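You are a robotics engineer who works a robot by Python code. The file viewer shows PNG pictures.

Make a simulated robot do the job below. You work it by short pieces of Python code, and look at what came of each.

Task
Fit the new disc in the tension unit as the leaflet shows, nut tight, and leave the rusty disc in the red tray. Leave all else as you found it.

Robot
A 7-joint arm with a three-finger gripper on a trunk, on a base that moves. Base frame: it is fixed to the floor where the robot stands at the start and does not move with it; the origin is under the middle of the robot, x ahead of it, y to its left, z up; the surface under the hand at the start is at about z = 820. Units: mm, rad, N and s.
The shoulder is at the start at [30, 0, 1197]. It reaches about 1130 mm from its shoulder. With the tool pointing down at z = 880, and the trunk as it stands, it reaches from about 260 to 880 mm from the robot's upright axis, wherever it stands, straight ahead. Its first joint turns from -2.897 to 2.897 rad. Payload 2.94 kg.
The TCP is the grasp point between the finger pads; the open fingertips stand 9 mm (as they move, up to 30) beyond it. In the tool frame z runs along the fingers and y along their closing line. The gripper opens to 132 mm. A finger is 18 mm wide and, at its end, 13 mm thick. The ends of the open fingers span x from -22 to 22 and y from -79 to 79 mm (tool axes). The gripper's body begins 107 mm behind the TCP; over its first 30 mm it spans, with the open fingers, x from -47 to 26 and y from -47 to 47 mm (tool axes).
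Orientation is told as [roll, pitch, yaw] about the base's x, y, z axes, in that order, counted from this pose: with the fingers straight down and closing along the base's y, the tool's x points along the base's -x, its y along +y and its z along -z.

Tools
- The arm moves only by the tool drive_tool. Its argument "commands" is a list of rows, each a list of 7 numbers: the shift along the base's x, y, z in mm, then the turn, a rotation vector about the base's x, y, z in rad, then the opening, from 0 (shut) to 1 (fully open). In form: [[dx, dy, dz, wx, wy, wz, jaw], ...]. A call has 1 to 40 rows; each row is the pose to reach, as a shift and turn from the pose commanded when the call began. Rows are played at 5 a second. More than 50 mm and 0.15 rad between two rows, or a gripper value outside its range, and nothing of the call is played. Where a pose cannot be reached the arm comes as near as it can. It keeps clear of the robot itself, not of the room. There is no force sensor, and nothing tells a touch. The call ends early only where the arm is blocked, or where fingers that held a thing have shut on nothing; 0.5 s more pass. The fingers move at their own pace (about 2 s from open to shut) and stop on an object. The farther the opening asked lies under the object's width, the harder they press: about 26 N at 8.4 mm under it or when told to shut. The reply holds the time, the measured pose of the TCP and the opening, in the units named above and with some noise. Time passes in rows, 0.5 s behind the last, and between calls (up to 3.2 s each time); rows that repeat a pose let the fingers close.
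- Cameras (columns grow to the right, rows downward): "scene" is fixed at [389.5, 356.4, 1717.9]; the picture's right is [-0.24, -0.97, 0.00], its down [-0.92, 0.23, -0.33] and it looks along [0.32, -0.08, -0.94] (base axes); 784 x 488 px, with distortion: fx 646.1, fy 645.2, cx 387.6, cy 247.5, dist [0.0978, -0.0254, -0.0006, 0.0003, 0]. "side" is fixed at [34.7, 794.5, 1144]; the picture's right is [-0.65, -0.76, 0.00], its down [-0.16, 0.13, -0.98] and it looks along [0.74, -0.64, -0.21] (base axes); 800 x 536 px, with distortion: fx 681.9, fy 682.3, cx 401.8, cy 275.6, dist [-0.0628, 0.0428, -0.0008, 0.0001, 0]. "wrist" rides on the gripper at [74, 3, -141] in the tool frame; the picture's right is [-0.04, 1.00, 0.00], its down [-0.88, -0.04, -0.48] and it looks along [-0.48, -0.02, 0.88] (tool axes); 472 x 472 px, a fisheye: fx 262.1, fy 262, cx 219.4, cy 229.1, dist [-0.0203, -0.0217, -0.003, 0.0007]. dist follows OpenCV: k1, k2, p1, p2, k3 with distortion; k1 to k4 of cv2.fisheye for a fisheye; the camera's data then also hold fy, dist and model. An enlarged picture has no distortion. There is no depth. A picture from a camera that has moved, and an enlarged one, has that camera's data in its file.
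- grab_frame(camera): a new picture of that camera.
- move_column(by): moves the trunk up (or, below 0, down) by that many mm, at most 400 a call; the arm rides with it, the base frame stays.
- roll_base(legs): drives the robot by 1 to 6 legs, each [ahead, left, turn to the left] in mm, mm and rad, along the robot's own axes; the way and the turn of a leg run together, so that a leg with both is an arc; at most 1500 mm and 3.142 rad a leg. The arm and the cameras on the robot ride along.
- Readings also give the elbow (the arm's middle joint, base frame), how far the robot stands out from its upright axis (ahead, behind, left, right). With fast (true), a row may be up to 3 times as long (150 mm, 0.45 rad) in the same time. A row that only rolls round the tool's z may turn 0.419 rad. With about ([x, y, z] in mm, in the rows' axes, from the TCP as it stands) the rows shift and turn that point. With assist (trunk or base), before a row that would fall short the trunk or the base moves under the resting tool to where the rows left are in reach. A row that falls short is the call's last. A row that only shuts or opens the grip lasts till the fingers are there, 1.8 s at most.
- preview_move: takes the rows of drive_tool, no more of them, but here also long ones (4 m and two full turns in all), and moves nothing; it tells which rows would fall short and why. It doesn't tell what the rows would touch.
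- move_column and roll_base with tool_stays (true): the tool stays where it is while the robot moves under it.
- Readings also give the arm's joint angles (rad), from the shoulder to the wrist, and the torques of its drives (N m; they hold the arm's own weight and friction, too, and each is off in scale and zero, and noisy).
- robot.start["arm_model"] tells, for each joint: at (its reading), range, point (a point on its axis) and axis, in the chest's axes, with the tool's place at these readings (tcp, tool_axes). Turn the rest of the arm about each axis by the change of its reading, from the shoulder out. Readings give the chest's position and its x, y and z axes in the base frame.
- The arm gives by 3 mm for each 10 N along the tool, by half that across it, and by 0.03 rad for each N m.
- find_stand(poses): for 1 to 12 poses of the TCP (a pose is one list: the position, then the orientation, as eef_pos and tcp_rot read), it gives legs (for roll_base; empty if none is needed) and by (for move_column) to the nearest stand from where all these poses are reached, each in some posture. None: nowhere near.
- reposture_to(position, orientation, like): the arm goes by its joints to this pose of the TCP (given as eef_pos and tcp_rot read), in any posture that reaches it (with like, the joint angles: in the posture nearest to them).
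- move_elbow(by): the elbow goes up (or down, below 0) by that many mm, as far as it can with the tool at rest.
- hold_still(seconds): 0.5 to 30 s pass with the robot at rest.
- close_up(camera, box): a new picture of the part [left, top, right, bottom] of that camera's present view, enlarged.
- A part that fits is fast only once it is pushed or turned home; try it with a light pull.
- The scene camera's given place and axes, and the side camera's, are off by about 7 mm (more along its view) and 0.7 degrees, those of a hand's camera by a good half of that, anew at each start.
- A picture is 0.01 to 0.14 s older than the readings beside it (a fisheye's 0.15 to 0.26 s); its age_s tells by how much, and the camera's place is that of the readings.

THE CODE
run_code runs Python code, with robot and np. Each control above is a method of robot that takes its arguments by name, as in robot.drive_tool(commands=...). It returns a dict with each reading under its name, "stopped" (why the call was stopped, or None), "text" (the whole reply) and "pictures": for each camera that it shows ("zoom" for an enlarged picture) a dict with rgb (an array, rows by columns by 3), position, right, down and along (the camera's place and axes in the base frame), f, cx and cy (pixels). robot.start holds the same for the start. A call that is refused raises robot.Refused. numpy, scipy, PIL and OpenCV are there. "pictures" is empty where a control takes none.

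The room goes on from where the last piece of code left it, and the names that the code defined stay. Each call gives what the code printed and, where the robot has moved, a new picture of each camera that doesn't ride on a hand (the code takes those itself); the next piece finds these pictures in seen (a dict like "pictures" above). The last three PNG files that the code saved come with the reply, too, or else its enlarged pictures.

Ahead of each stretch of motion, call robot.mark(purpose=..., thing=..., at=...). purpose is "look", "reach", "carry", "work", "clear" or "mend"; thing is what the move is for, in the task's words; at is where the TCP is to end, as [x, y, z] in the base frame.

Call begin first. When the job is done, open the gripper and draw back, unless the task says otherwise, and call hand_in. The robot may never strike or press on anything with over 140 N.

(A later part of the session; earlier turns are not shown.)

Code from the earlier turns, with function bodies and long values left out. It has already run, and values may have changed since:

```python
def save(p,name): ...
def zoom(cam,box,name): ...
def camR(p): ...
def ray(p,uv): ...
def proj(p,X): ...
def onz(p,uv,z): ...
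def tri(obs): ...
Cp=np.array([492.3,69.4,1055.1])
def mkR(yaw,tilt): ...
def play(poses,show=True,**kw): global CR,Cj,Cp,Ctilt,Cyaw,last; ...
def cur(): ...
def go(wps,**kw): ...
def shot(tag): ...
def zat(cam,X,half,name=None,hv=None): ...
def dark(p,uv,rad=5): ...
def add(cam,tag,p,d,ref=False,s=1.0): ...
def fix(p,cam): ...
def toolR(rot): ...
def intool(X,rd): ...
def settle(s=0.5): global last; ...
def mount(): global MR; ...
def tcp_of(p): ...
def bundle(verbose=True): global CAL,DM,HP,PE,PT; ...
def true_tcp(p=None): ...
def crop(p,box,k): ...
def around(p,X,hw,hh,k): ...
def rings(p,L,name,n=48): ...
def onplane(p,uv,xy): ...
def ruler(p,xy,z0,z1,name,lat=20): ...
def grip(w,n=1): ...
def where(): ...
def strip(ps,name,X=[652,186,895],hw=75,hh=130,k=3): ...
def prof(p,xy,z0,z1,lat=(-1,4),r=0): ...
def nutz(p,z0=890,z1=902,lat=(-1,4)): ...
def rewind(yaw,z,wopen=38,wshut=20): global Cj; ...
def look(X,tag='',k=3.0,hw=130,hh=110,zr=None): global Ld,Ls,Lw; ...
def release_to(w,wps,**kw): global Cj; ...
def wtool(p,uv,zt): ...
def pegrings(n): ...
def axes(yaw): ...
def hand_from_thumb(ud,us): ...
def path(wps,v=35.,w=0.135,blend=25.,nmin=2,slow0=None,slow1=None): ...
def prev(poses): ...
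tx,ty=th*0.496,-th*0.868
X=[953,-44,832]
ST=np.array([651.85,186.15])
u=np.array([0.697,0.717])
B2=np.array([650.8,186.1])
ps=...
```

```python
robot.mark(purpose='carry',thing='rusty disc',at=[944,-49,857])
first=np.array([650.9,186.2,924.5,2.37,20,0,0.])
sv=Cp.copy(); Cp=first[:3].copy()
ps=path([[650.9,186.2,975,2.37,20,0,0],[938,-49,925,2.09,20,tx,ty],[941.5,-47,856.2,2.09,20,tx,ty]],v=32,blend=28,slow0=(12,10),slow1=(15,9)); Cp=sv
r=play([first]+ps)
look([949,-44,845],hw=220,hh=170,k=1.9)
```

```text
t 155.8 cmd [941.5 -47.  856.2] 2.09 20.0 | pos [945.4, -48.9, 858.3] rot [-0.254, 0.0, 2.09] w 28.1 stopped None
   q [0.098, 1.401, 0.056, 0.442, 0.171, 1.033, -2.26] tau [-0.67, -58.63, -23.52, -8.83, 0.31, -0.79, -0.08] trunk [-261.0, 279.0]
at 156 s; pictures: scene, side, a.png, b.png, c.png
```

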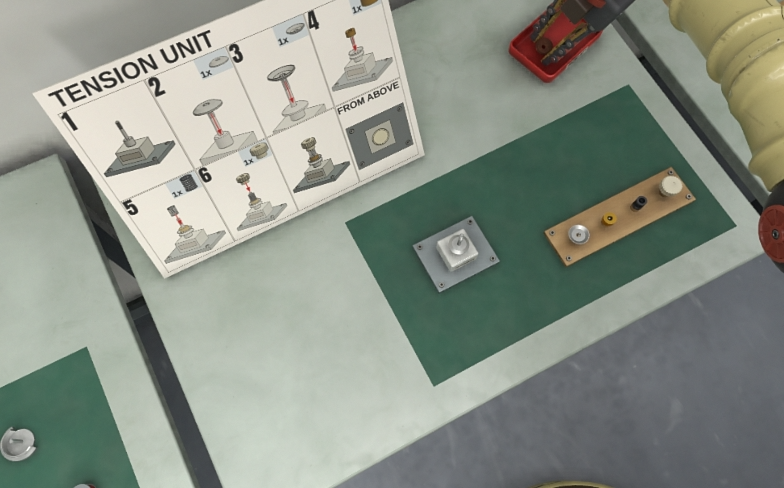

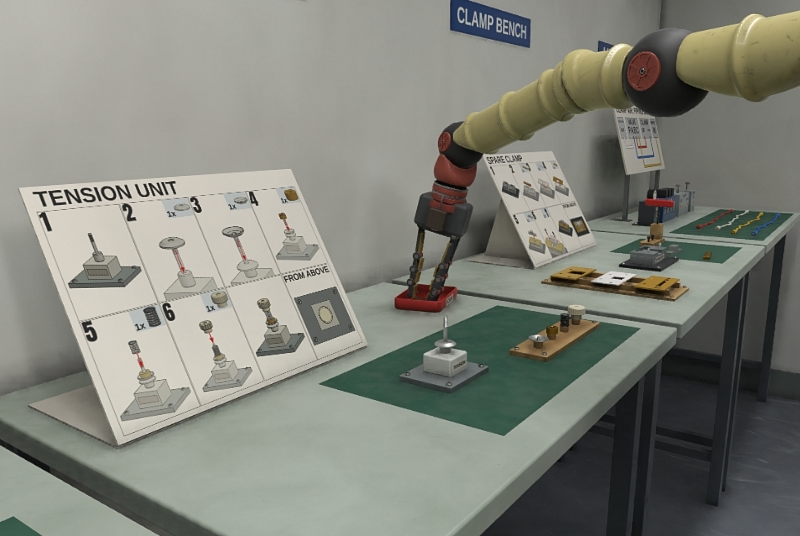

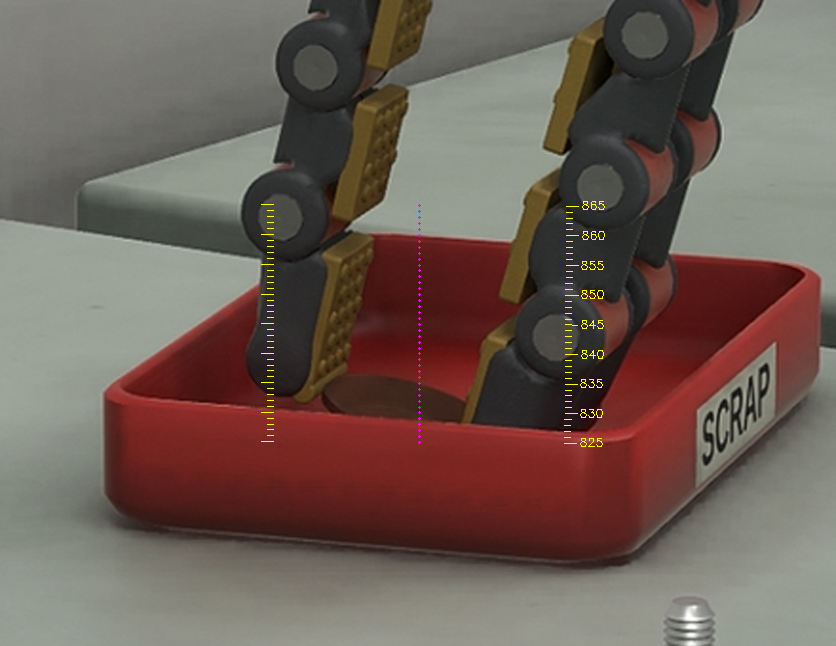

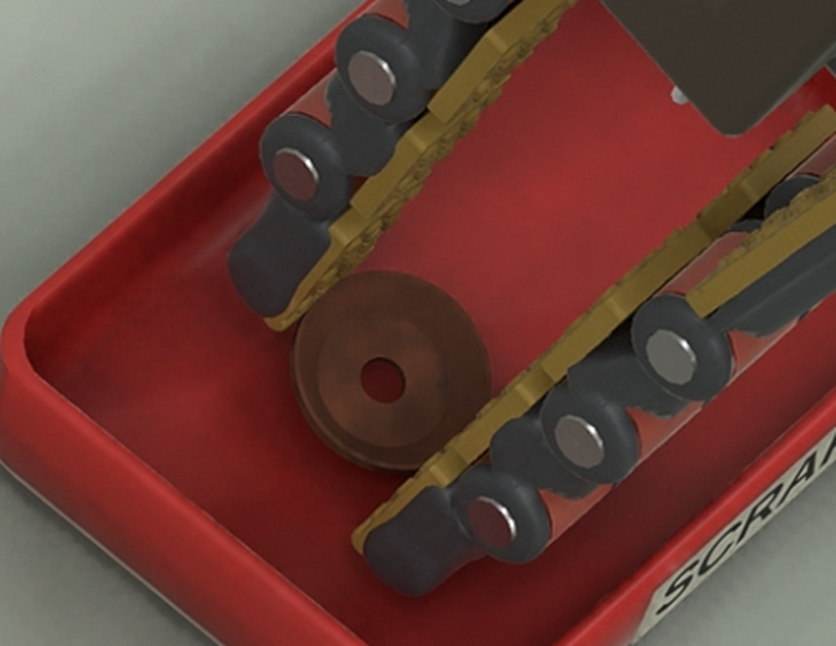

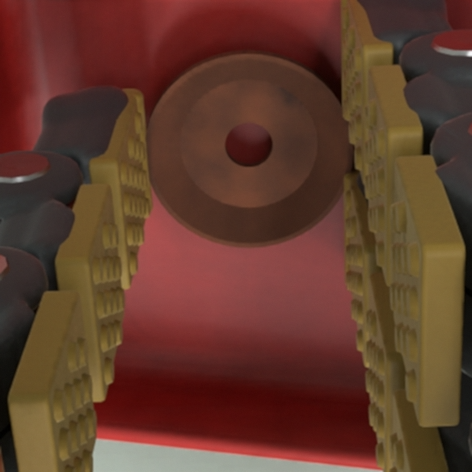

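```python
robot.mark(purpose='clear',thing='rusty disc',at=[944,-49,857])
grip(36)
robot.mark(purpose='reach',thing='new disc',at=[631.5,11,865])
r=go([[932,-51,920,2.09,36,tx,ty],[630.9,12.2,925,2.22,40,0,0],[630.9,12.2,864.3,2.22,40,0,0]],v=36,blend=26,slow0=(10,12),slow1=(10,12)); settle()
look(PT['p0']+[0,0,5],hw=160,k=2.6)
Ts=around(fix(zat('scene',X,65),'scene'),X,260,200,1.3); save(Ts,'c.png')
```

```text
t 156.8 cmd [941.5 -47.  856.2] 2.09 36.0 | pos [944.3, -49.3, 858.9] rot [-0.256, 0.0, 2.09] w 35.6 stopped None
   q [0.098, 1.393, 0.063, 0.449, 0.175, 1.026, -2.264] tau [-0.93, -55.29, -22.38, -8.8, 0.17, -0.32, -0.06] trunk [-261.0, 279.0]
t 160.5 cmd [630.9  12.2 864.3] 2.22 40.0 | pos [631.3, 10.9, 866.3] rot [-0.001, -0.003, 2.222] w 38.8 stopped None
   q [-0.016, 0.513, 0.588, 1.442, 0.005, 0.595, -2.21] tau [-0.74, -41.05, -18.77, -5.46, 0.12, -0.23, -0.14] trunk [-261.0, 279.0]
t 161.0 [631.1, 10.9, 866.7] [-0.001, -0.001, 2.222] 38.8 [-0.016, 0.513, 0.588, 1.442, 0.005, 0.595, -2.21] [-0.94, -39.11, -19.38, -5.46, -0.09, -0.04, -0.11]
at 161 s; pictures: scene, side, a.png, b.png, c.png
```

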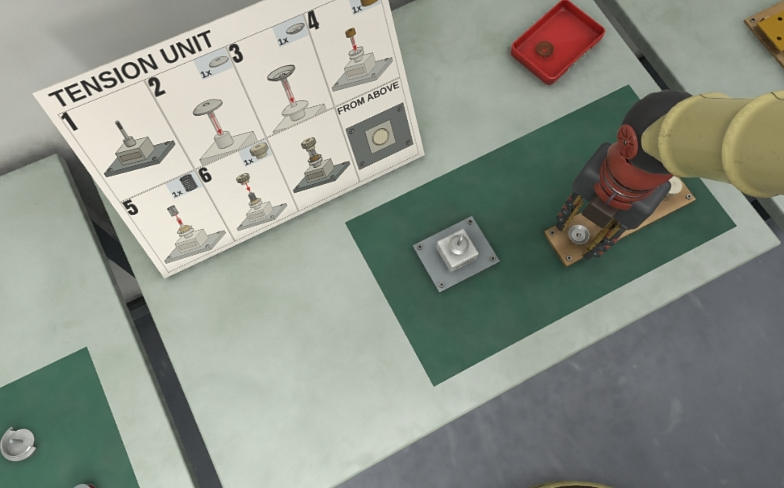

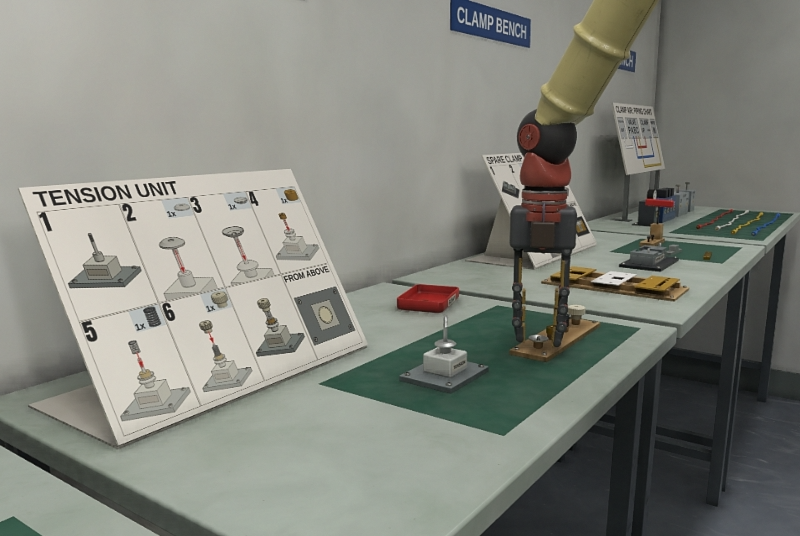

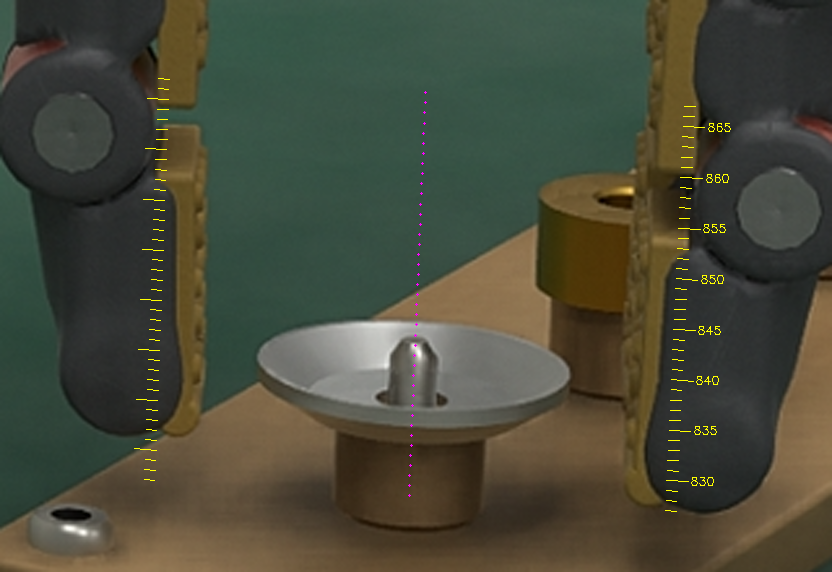

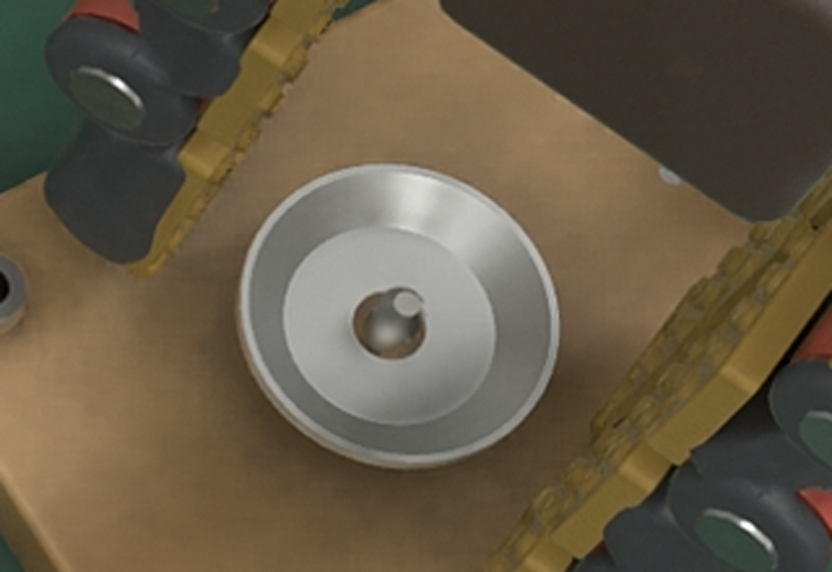

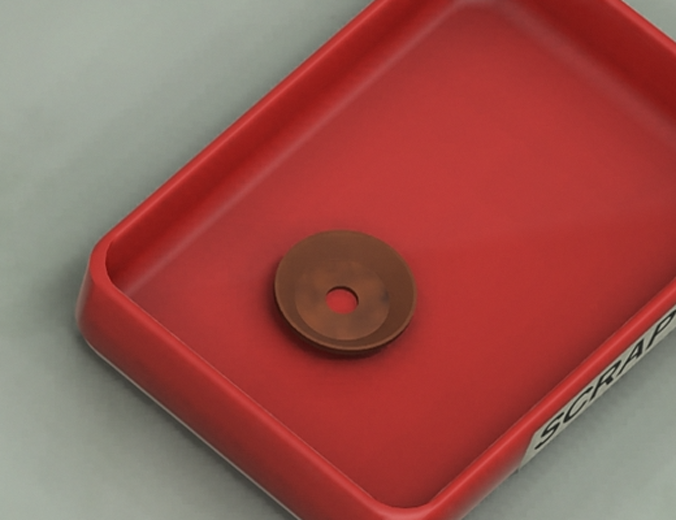

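```python
C=hand_from_thumb((73,132),(107,97)); Xd,e=tri([(Ld,(413,366)),(Ls,(400,313))]); print(Xd,e)
if np.linalg.norm(C[:2]-Xd[:2])<1.5:
    r=grip(22); zA=zat('side',PT['p0'],66)
    if 26.5<r['gripper_width']<29:
        robot.mark(purpose='carry',thing='new disc',at=[652,186,895])
        r=go([[630.9,12.2,935,2.22,22],[650.9,186.1,980,2.37,22],[650.9,186.1,937,2.37,22]],v=30,blend=25,slow0=(8,8),slow1=(10,10)); settle()
        look([652,186,906],hw=160,k=2.6)
```

```text
axis xy [631.58  11.02] off [ 0.68 -1.18] tip z 834.96 tip-cmd -29.34 [0.1, 0.1]
[631.98  10.54 839.61] [0.2, 0.2]
t 162.5 cmd [630.9  12.2 864.3] 2.22 22.0 | pos [632.4, 12.0, 866.6] rot [0.001, -0.001, 2.222] w 27.8 stopped None
   q [-0.017, 0.532, 0.552, 1.463, 0.002, 0.59, -2.206] tau [-1.19, -39.01, -17.24, -5.45, 0.01, 0.05, -0.07] trunk [-261.0, 279.0]
t 165.8 cmd [650.9 186.1 937. ] 2.37 22.0 | pos [649.3, 185.8, 939.1] rot [0.004, -0.001, 2.371] w 27.8 stopped None
   q [-0.29, 0.527, 0.464, 1.374, -0.002, 0.773, -2.079] tau [-1.0, -41.95, -20.69, -7.02, 0.05, -0.22, -0.23] trunk [-261.0, 279.0]
t 166.3 [649.3, 185.7, 939.0] [0.004, 0.001, 2.369] 27.8 [-0.29, 0.527, 0.464, 1.374, -0.002, 0.773, -2.079] [-1.87, -40.94, -19.69, -6.29, -0.04, -0.15, -0.15]
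at 166 s; pictures: scene, side, a.png, b.png, c.png
```

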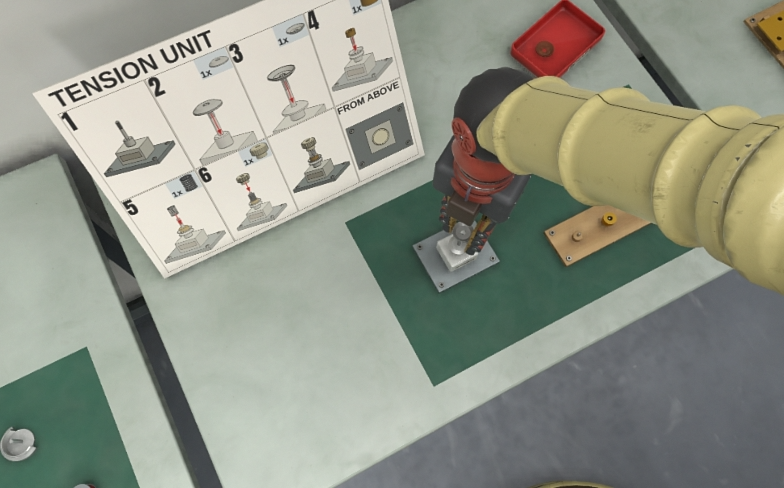

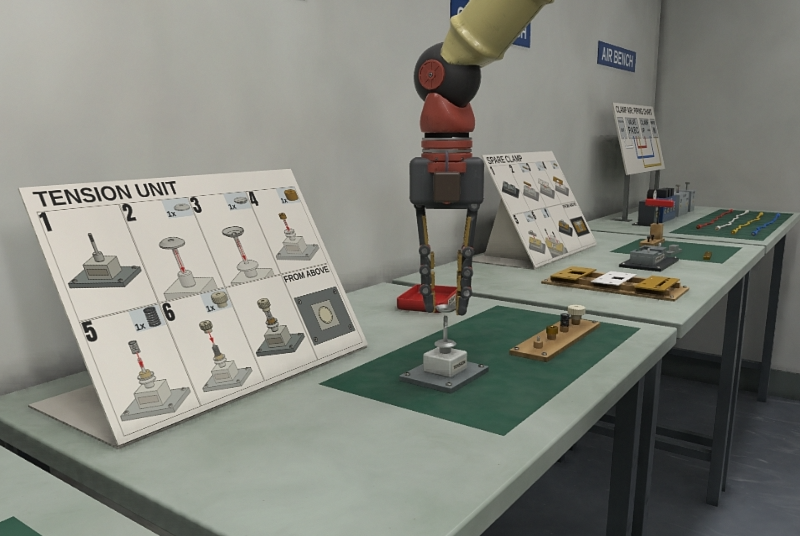

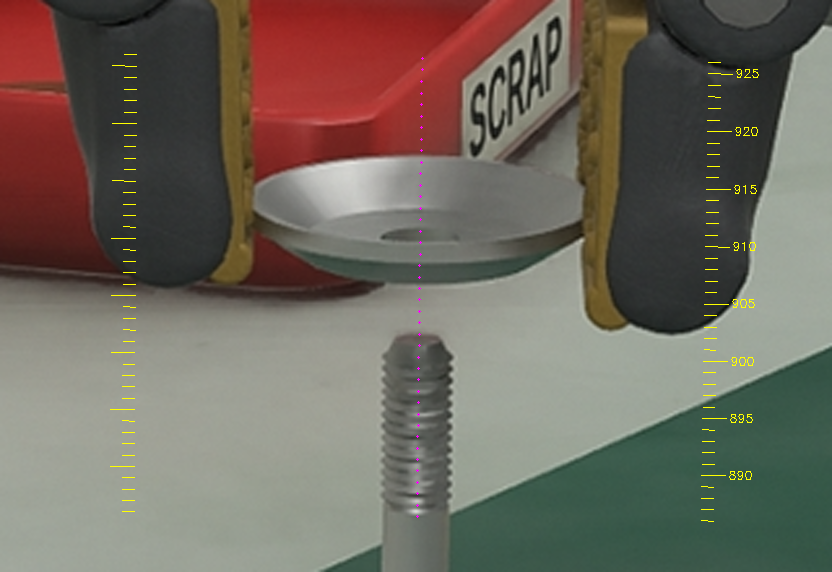

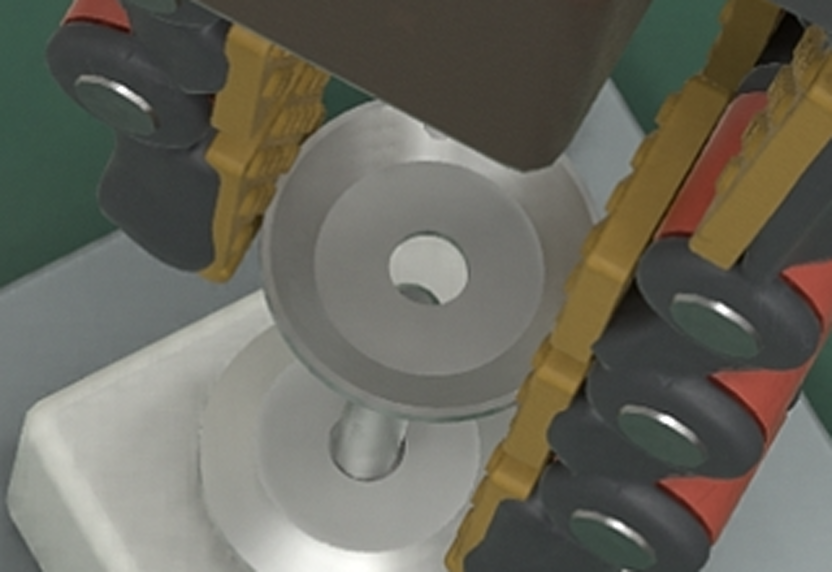

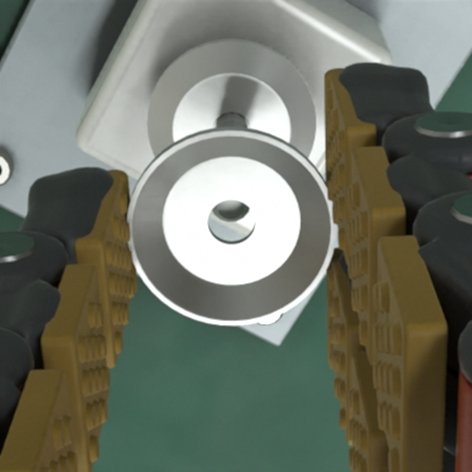

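```python
Xh,e=tri([(Ld,(421,238)),(Ls,(429,267))]); d=Xh[:2]-ST; print(Xh,e,d)
if np.linalg.norm(d)<1.5:
    xy=Cp[:2]-d; zs=Cp[2]-(Xh[2]-867.9)-0.6
    r=go([[*xy,932,2.37,22],[*xy,zs,2.37,22]],v=10,blend=2,slow0=(12,5),slow1=(3,4))
    look([652,186,878],hw=160,k=2.6)
```

```text
[652.25 185.48 910.2 ] [0.1, 0.1] [ 0.4  -0.67]
t 168.4 cmd [650.5  186.77 894.1 ] 2.37 22.0 | pos [650.8, 185.3, 898.3] rot [0.002, 0.002, 2.369] w 27.8 stopped None
   q [-0.291, 0.583, 0.489, 1.354, -0.002, 0.712, -2.077] tau [-1.19, -39.91, -17.8, -6.03, -0.06, -0.27, -0.03] trunk [-261.0, 279.0]
at 168 s; pictures: scene, side, a.png, b.png, c.png
```

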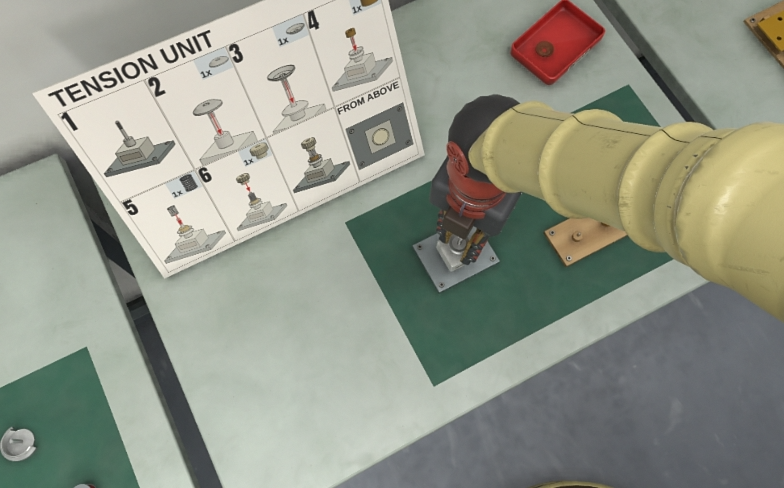

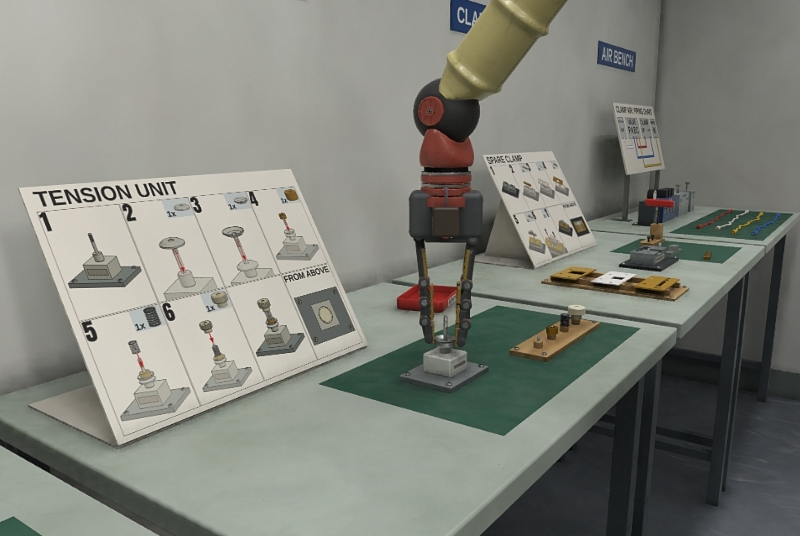

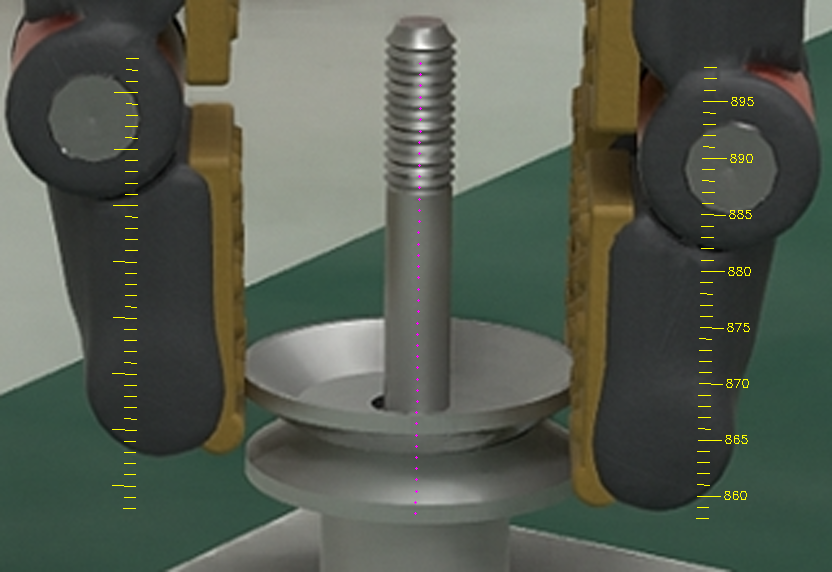

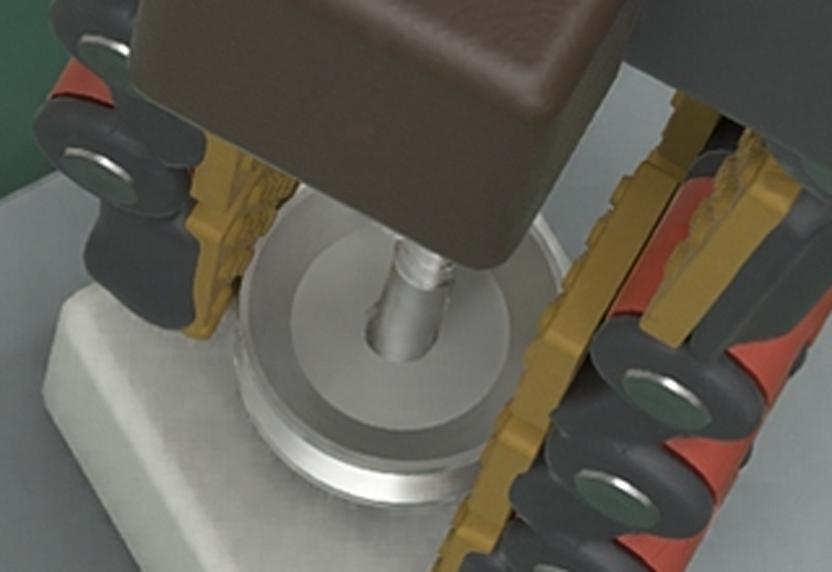

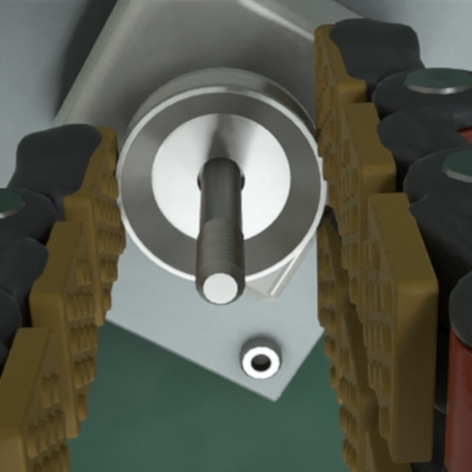

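```python
robot.mark(purpose='clear',thing='new disc',at=[652,186,895])
grip(38)
robot.mark(purpose='reach',thing='spacer',at=[644,-38,868])
r=go([[650.7,186.4,968,2.37,38],[643.1,-36.6,925,2.21,28],[643.1,-36.6,867.3,2.21,28]],v=36,blend=26,slow1=(8,10))
look(PT['p1']+[0,0,6],hw=160,k=2.6)
```

```text
t 169.4 cmd [650.5  186.77 894.1 ] 2.37 38.0 | pos [650.5, 185.3, 896.0] rot [0.004, 0.002, 2.369] w 38.0 stopped None
   q [-0.29, 0.583, 0.49, 1.356, -0.003, 0.709, -2.077] tau [-1.12, -42.74, -20.04, -5.7, -0.08, -0.17, -0.04] trunk [-261.0, 279.0]
t 172.6 cmd [643.1 -36.6 867.3] 2.21 28.0 | pos [642.5, -39.0, 870.0] rot [0.002, 0.005, 2.208] w 27.8 stopped None
   q [0.063, 0.546, 0.55, 1.424, -0.007, 0.614, -2.265] tau [-2.27, -41.68, -19.5, -5.44, -0.01, -0.19, -0.14] trunk [-261.0, 279.0]
at 173 s; pictures: scene, side, a.png, b.png, c.png
```

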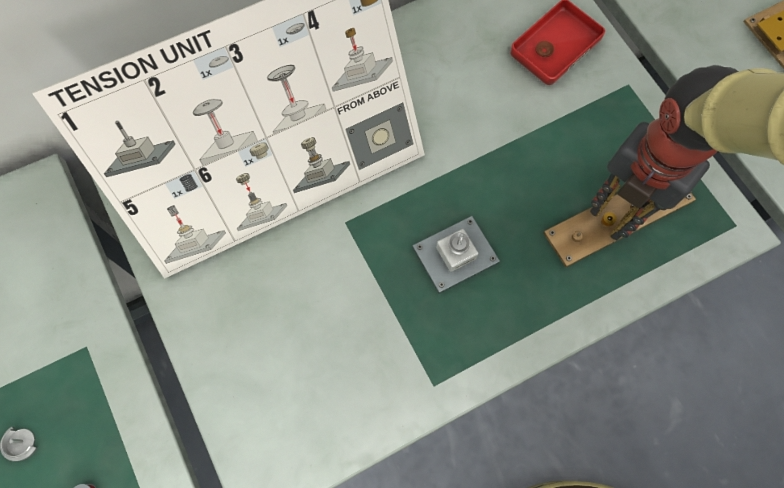

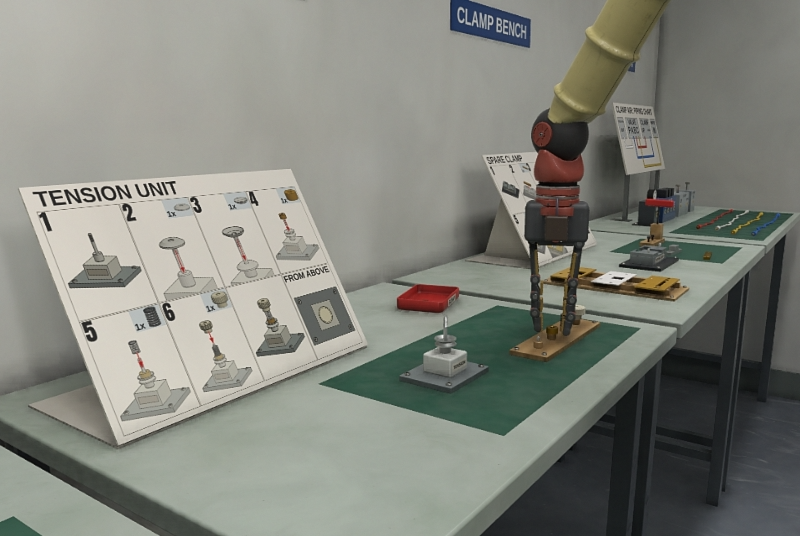

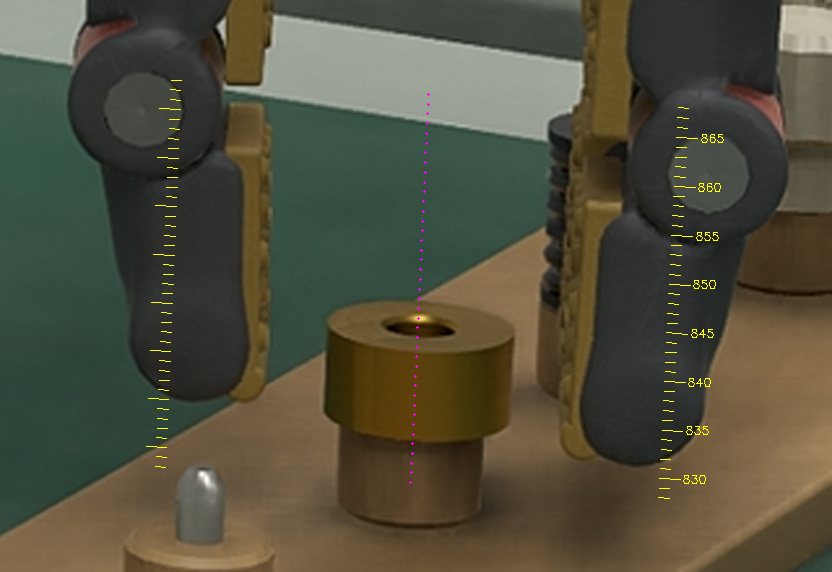

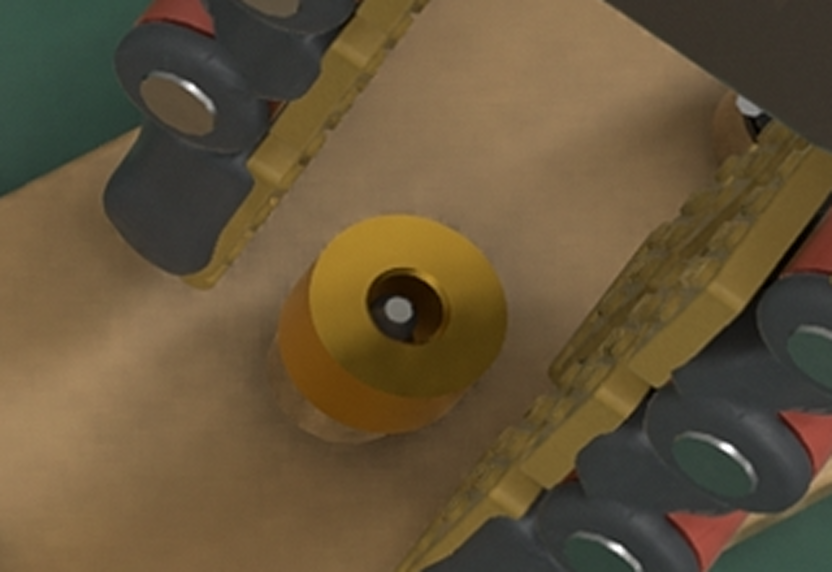

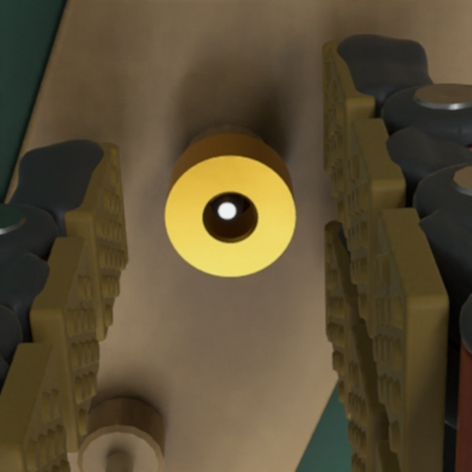

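```python
C=hand_from_thumb((144,109),(178,103)); Xd,e=tri([(Ld,(420,326)),(Ls,(408,306))]); print(Xd,e)
r=grip(11)
if 15.5<r['gripper_width']<18:
    robot.mark(purpose='carry',thing='spacer',at=[652,186,901])
    r=go([[643.1,-36.6,938,2.21,11],[651.0,186.4,982,2.37,11],[651.0,186.4,940,2.37,11]],v=32,blend=25,slow0=(8,8),slow1=(10,10)); settle()
look([652,186,906],hw=160,k=2.6)
```

```text
axis xy [644.8  -39.14] off [ 1.7  -2.54] tip z 838.21 tip-cmd -29.09 [0.0, 0.0]
[643.51 -38.47 844.18] [0.1, 0.1]
t 174.3 cmd [643.1 -36.6 867.3] 2.21 11.0 | pos [642.2, -38.8, 870.5] rot [0.0, 0.003, 2.208] w 16.9 stopped None
   q [0.063, 0.546, 0.55, 1.424, -0.002, 0.618, -2.269] tau [-0.67, -39.42, -18.4, -4.96, -0.16, 0.02, -0.12] trunk [-261.0, 279.0]
t 178.1 cmd [651.  186.4 940. ] 2.37 11.0 | pos [650.2, 186.4, 941.4] rot [0.004, 0.001, 2.367] w 16.9 stopped None
   q [-0.29, 0.52, 0.475, 1.367, -0.003, 0.778, -2.077] tau [-0.74, -41.61, -20.16, -7.83, 0.05, -0.16, -0.18] trunk [-261.0, 279.0]
t 178.6 [650.2, 186.3, 941.5] [0.004, 0.001, 2.367] 16.9 [-0.29, 0.52, 0.475, 1.367, -0.003, 0.778, -2.075] [-0.84, -41.93, -20.51, -6.22, -0.04, 0.04, -0.23]
at 179 s; pictures: scene, side, a.png, b.png, c.png
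```

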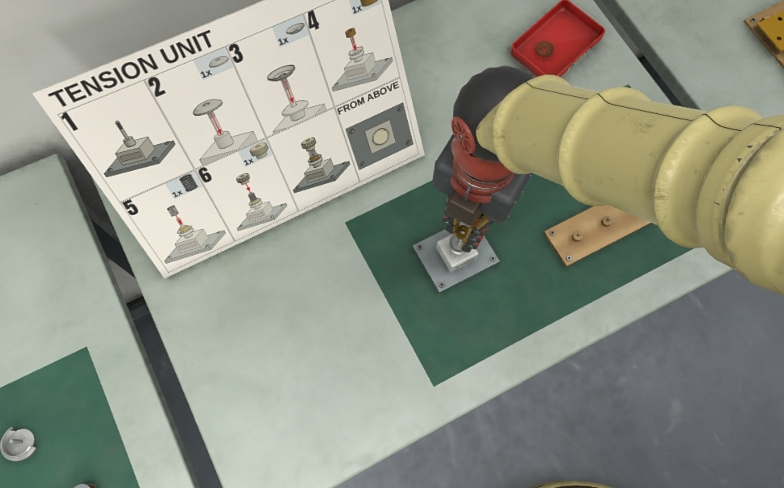

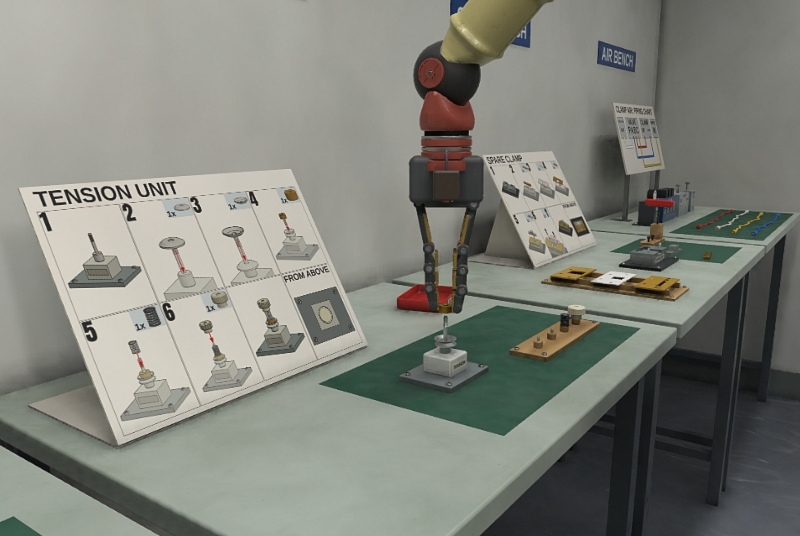

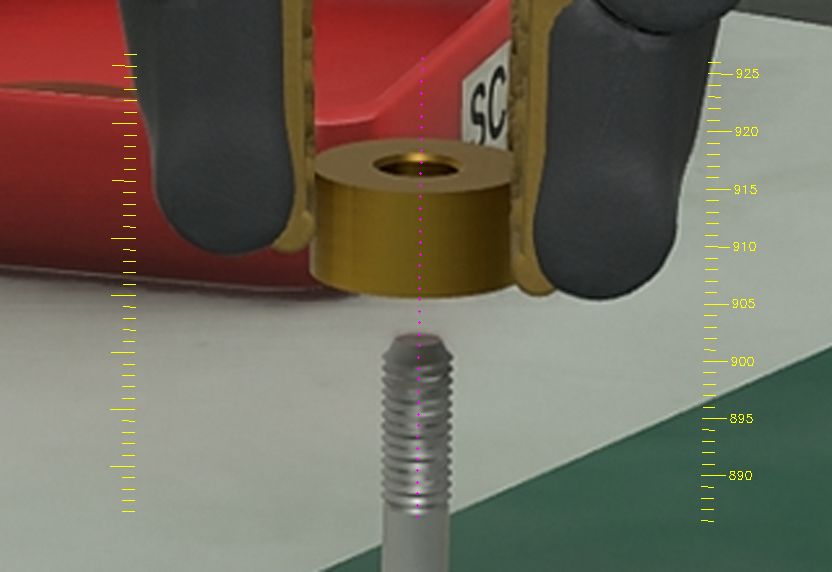

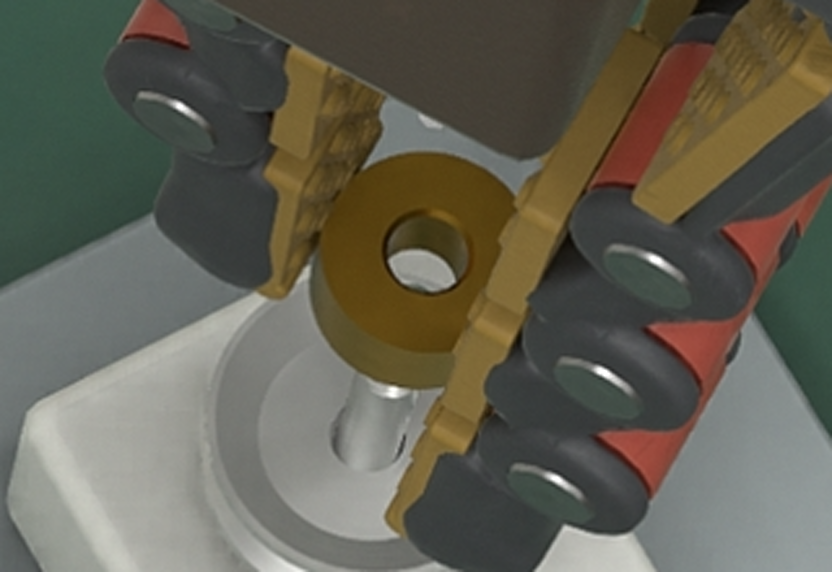

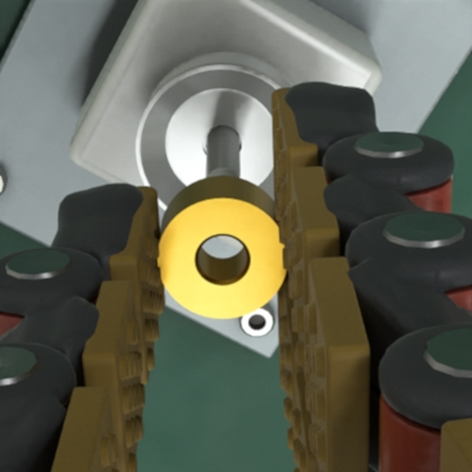

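```python
Xh,e=tri([(Ld,(417,165)),(Ls,(428,252))]); d=Xh[:2]-ST; print(Xh,e,d)
if np.linalg.norm(d)<1.5:
    xy=Cp[:2]-0.8*d; zs=Cp[2]-(Xh[2]-876.9)-0.4
    r=go([[*xy,936,2.37,11],[xy[0]+0.3,xy[1]-0.3,zs,2.37,11]],v=10,blend=2,slow0=(10,5),slow1=(3,4))
    look([652,186,878],hw=160,k=2.6)
```

```text
[651.47 186.66 916.9 ] [0.2, 0.2] [-0.38  0.51]
t 180.6 cmd [651.6  185.69 899.6 ] 2.37 11.0 | pos [650.9, 184.4, 903.0] rot [0.004, 0.001, 2.367] w 16.9 stopped None
   q [-0.288, 0.572, 0.496, 1.346, -0.003, 0.723, -2.077] tau [-2.14, -41.93, -19.37, -5.61, -0.02, -0.57, -0.08] trunk [-261.0, 279.0]
at 181 s; pictures: scene, side, a.png, b.png, c.png
```

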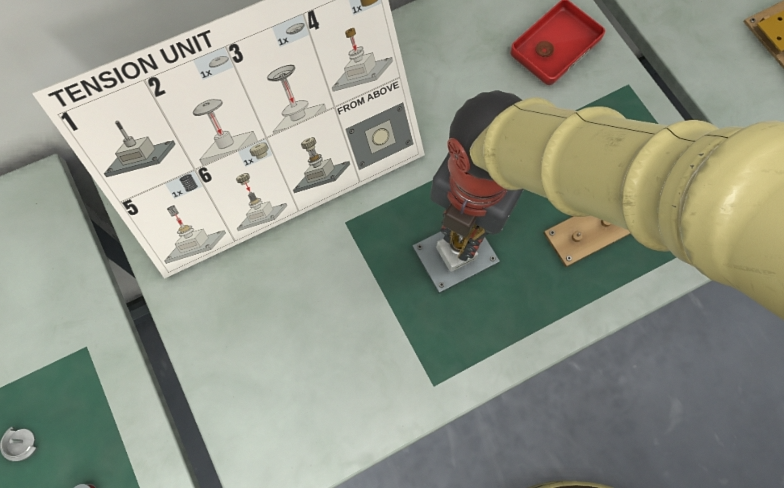

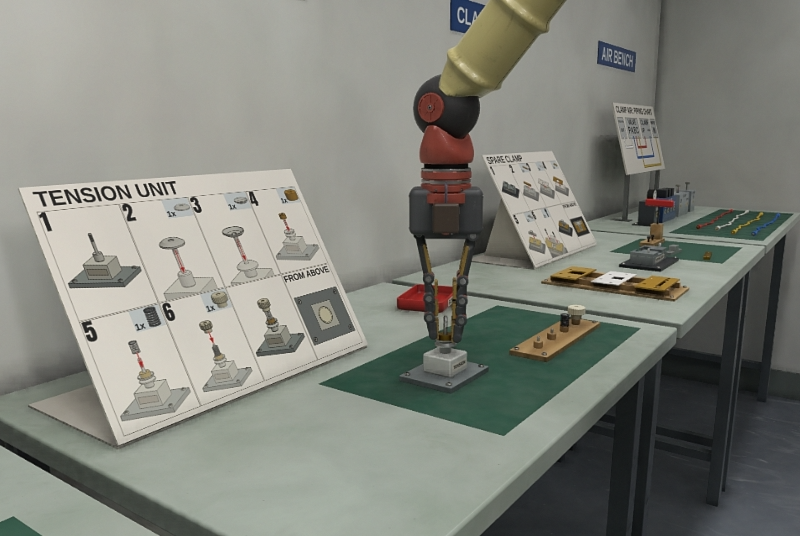

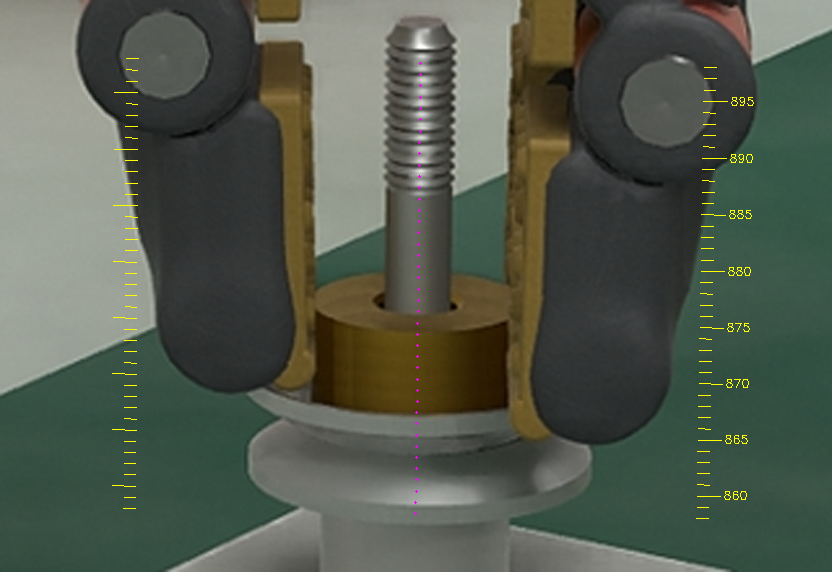

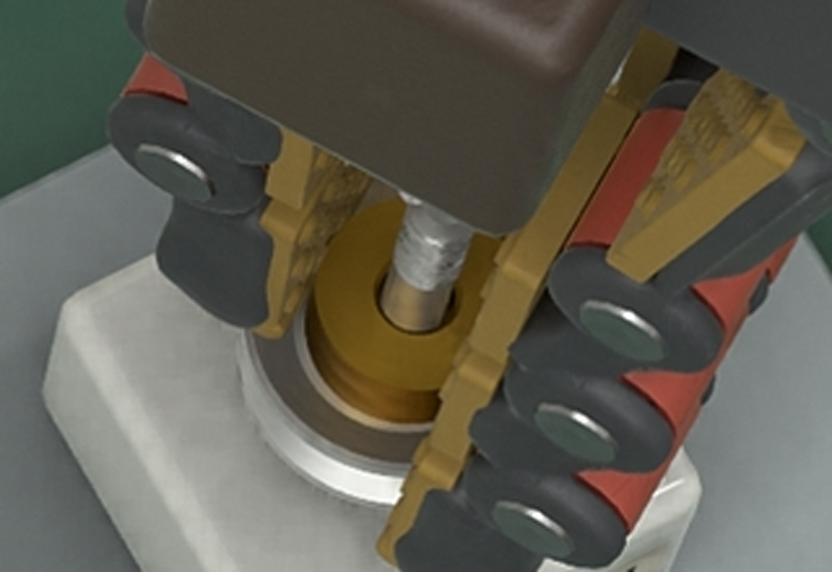

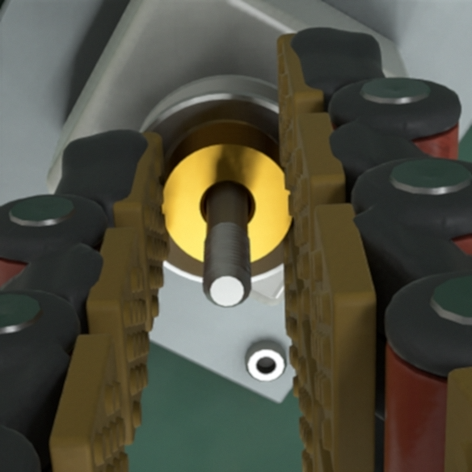

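```python
robot.mark(purpose='clear',thing='spacer',at=[652,186,901])
grip(23)
robot.mark(purpose='reach',thing='spring',at=[656,-87,870])
r=go([[651.5,185.8,968,2.37,26],[654.7,-84.9,930,2.19,26],[654.7,-84.9,869.5,2.19,26]],v=36,blend=26,slow1=(8,10))
look(PT['p2']+[0,0,8],hw=160,k=2.6)
Qd=around(fix(zat('side',[652,186,878],66),'side'),[652,186,878],110,110,2.6); ruler(Qd,ST,858,900,'c.png',17)
```

```text
t 181.4 cmd [651.6  185.69 899.6 ] 2.37 23.0 | pos [651.1, 184.9, 903.4] rot [0.004, 0.003, 2.367] w 22.6 stopped None
   q [-0.29, 0.574, 0.496, 1.346, -0.005, 0.724, -2.073] tau [-0.69, -40.1, -18.63, -5.75, 0.08, 0.08, -0.1] trunk [-261.0, 279.0]
t 185.6 cmd [654.7 -84.9 869.5] 2.19 26.0 | pos [655.7, -85.4, 870.2] rot [0.001, -0.001, 2.189] w 25.7 stopped None
   q [0.138, 0.574, 0.541, 1.374, -0.002, 0.649, -2.325] tau [-1.79, -42.7, -18.6, -6.36, -0.04, -0.14, -0.11] trunk [-261.0, 279.0]
at 186 s; pictures: scene, side, a.png, b.png, c.png
```

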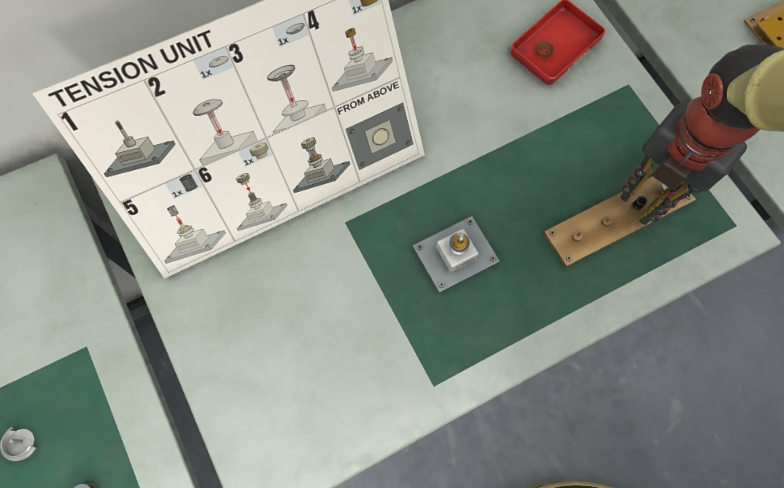

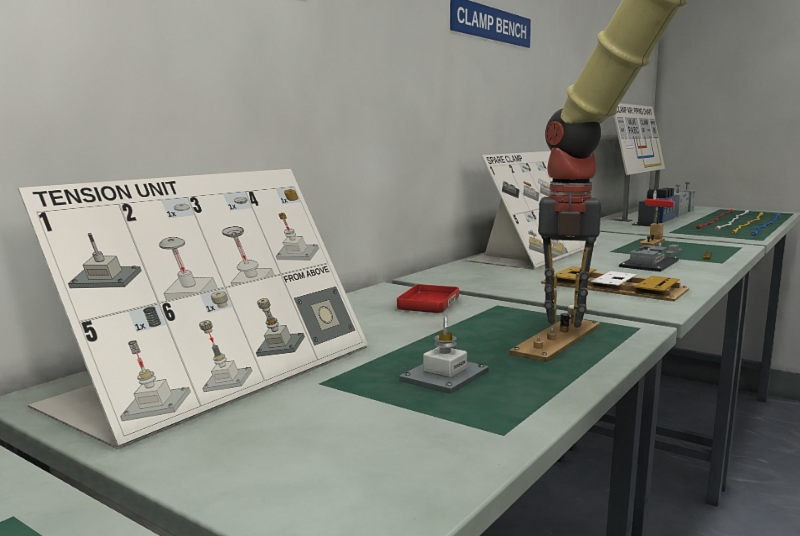

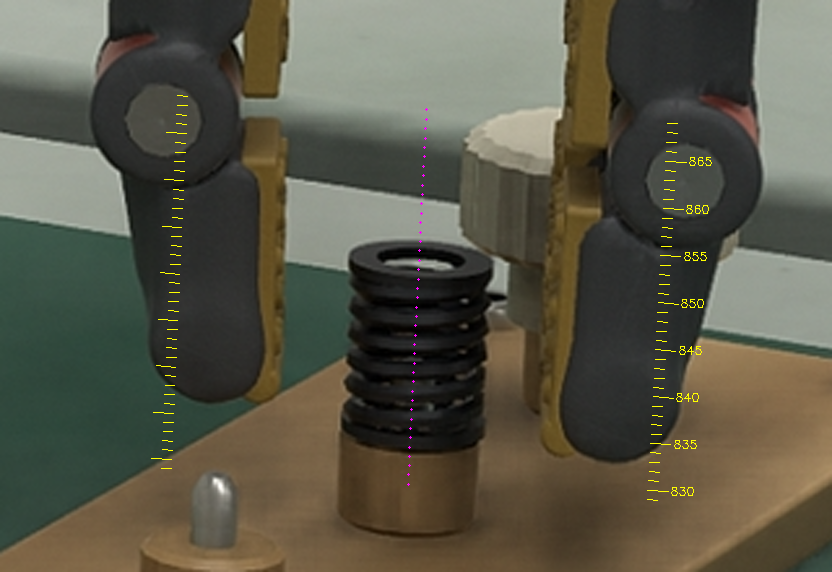

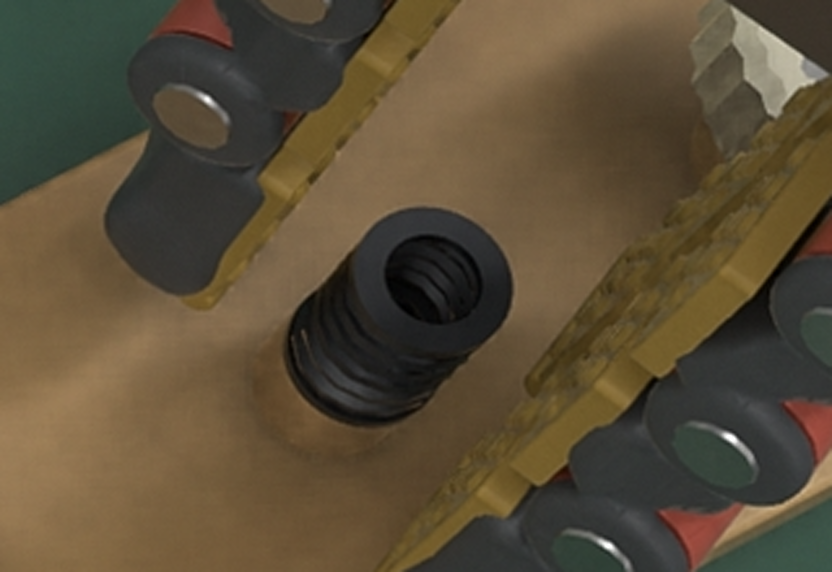

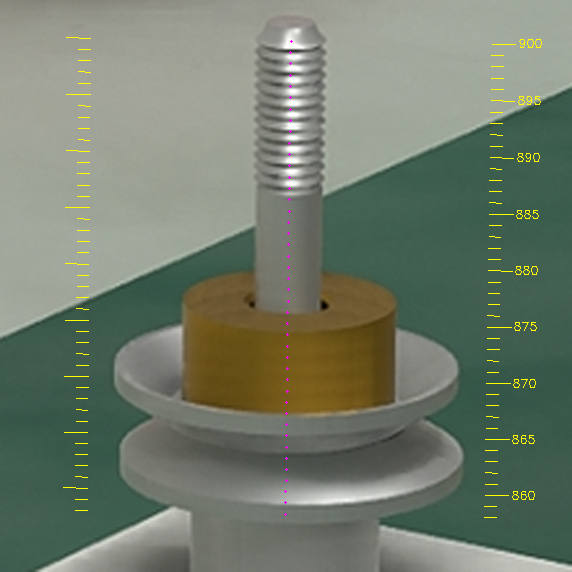

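```python
C=hand_from_thumb((164,120),(191,117)); Xd,e=tri([(Ld,(421,260)),(Ls,(433,280))]); print(Xd,e)
r=grip(7)
if 11<r['gripper_width']<14.5:
    robot.mark(purpose='carry',thing='spring',at=[652,186,911])
    r=go([[654.7,-84.9,940,2.19,7],[651.1,186.4,985,2.37,7],[651.1,186.4,942,2.37,7]],v=32,blend=25,slow0=(8,8),slow1=(10,10)); settle()
look([652,186,912],hw=160,k=2.6)
```

```text
axis xy [655.56 -86.83] off [ 0.86 -1.93] tip z 839.90 tip-cmd -29.60 [0.1, 0.1]
[655.27 -87.03 853.06] [0.1, 0.1]
t 187.0 cmd [654.7 -84.9 869.5] 2.19 7.0 | pos [654.6, -86.1, 871.6] rot [0.003, -0.001, 2.189] w 12.1 stopped None
   q [0.138, 0.574, 0.539, 1.372, -0.002, 0.653, -2.325] tau [-1.59, -41.65, -18.41, -5.42, 0.04, -0.1, -0.07] trunk [-261.0, 279.0]
t 191.6 cmd [651.1 186.4 942. ] 2.37 7.0 | pos [652.0, 185.7, 944.0] rot [0.004, 0.003, 2.374] w 12.1 stopped None
   q [-0.291, 0.515, 0.483, 1.358, -0.005, 0.784, -2.079] tau [-1.71, -42.43, -20.14, -5.92, 0.09, -0.18, -0.01] trunk [-261.0, 279.0]
t 192.1 [651.9, 185.7, 944.2] [0.004, 0.003, 2.374] 12.1 [-0.291, 0.515, 0.483, 1.358, -0.005, 0.784, -2.079] [-1.79, -41.16, -20.15, -6.59, -0.07, -0.06, -0.13]
at 192 s; pictures: scene, side, a.png, b.png, c.png
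```

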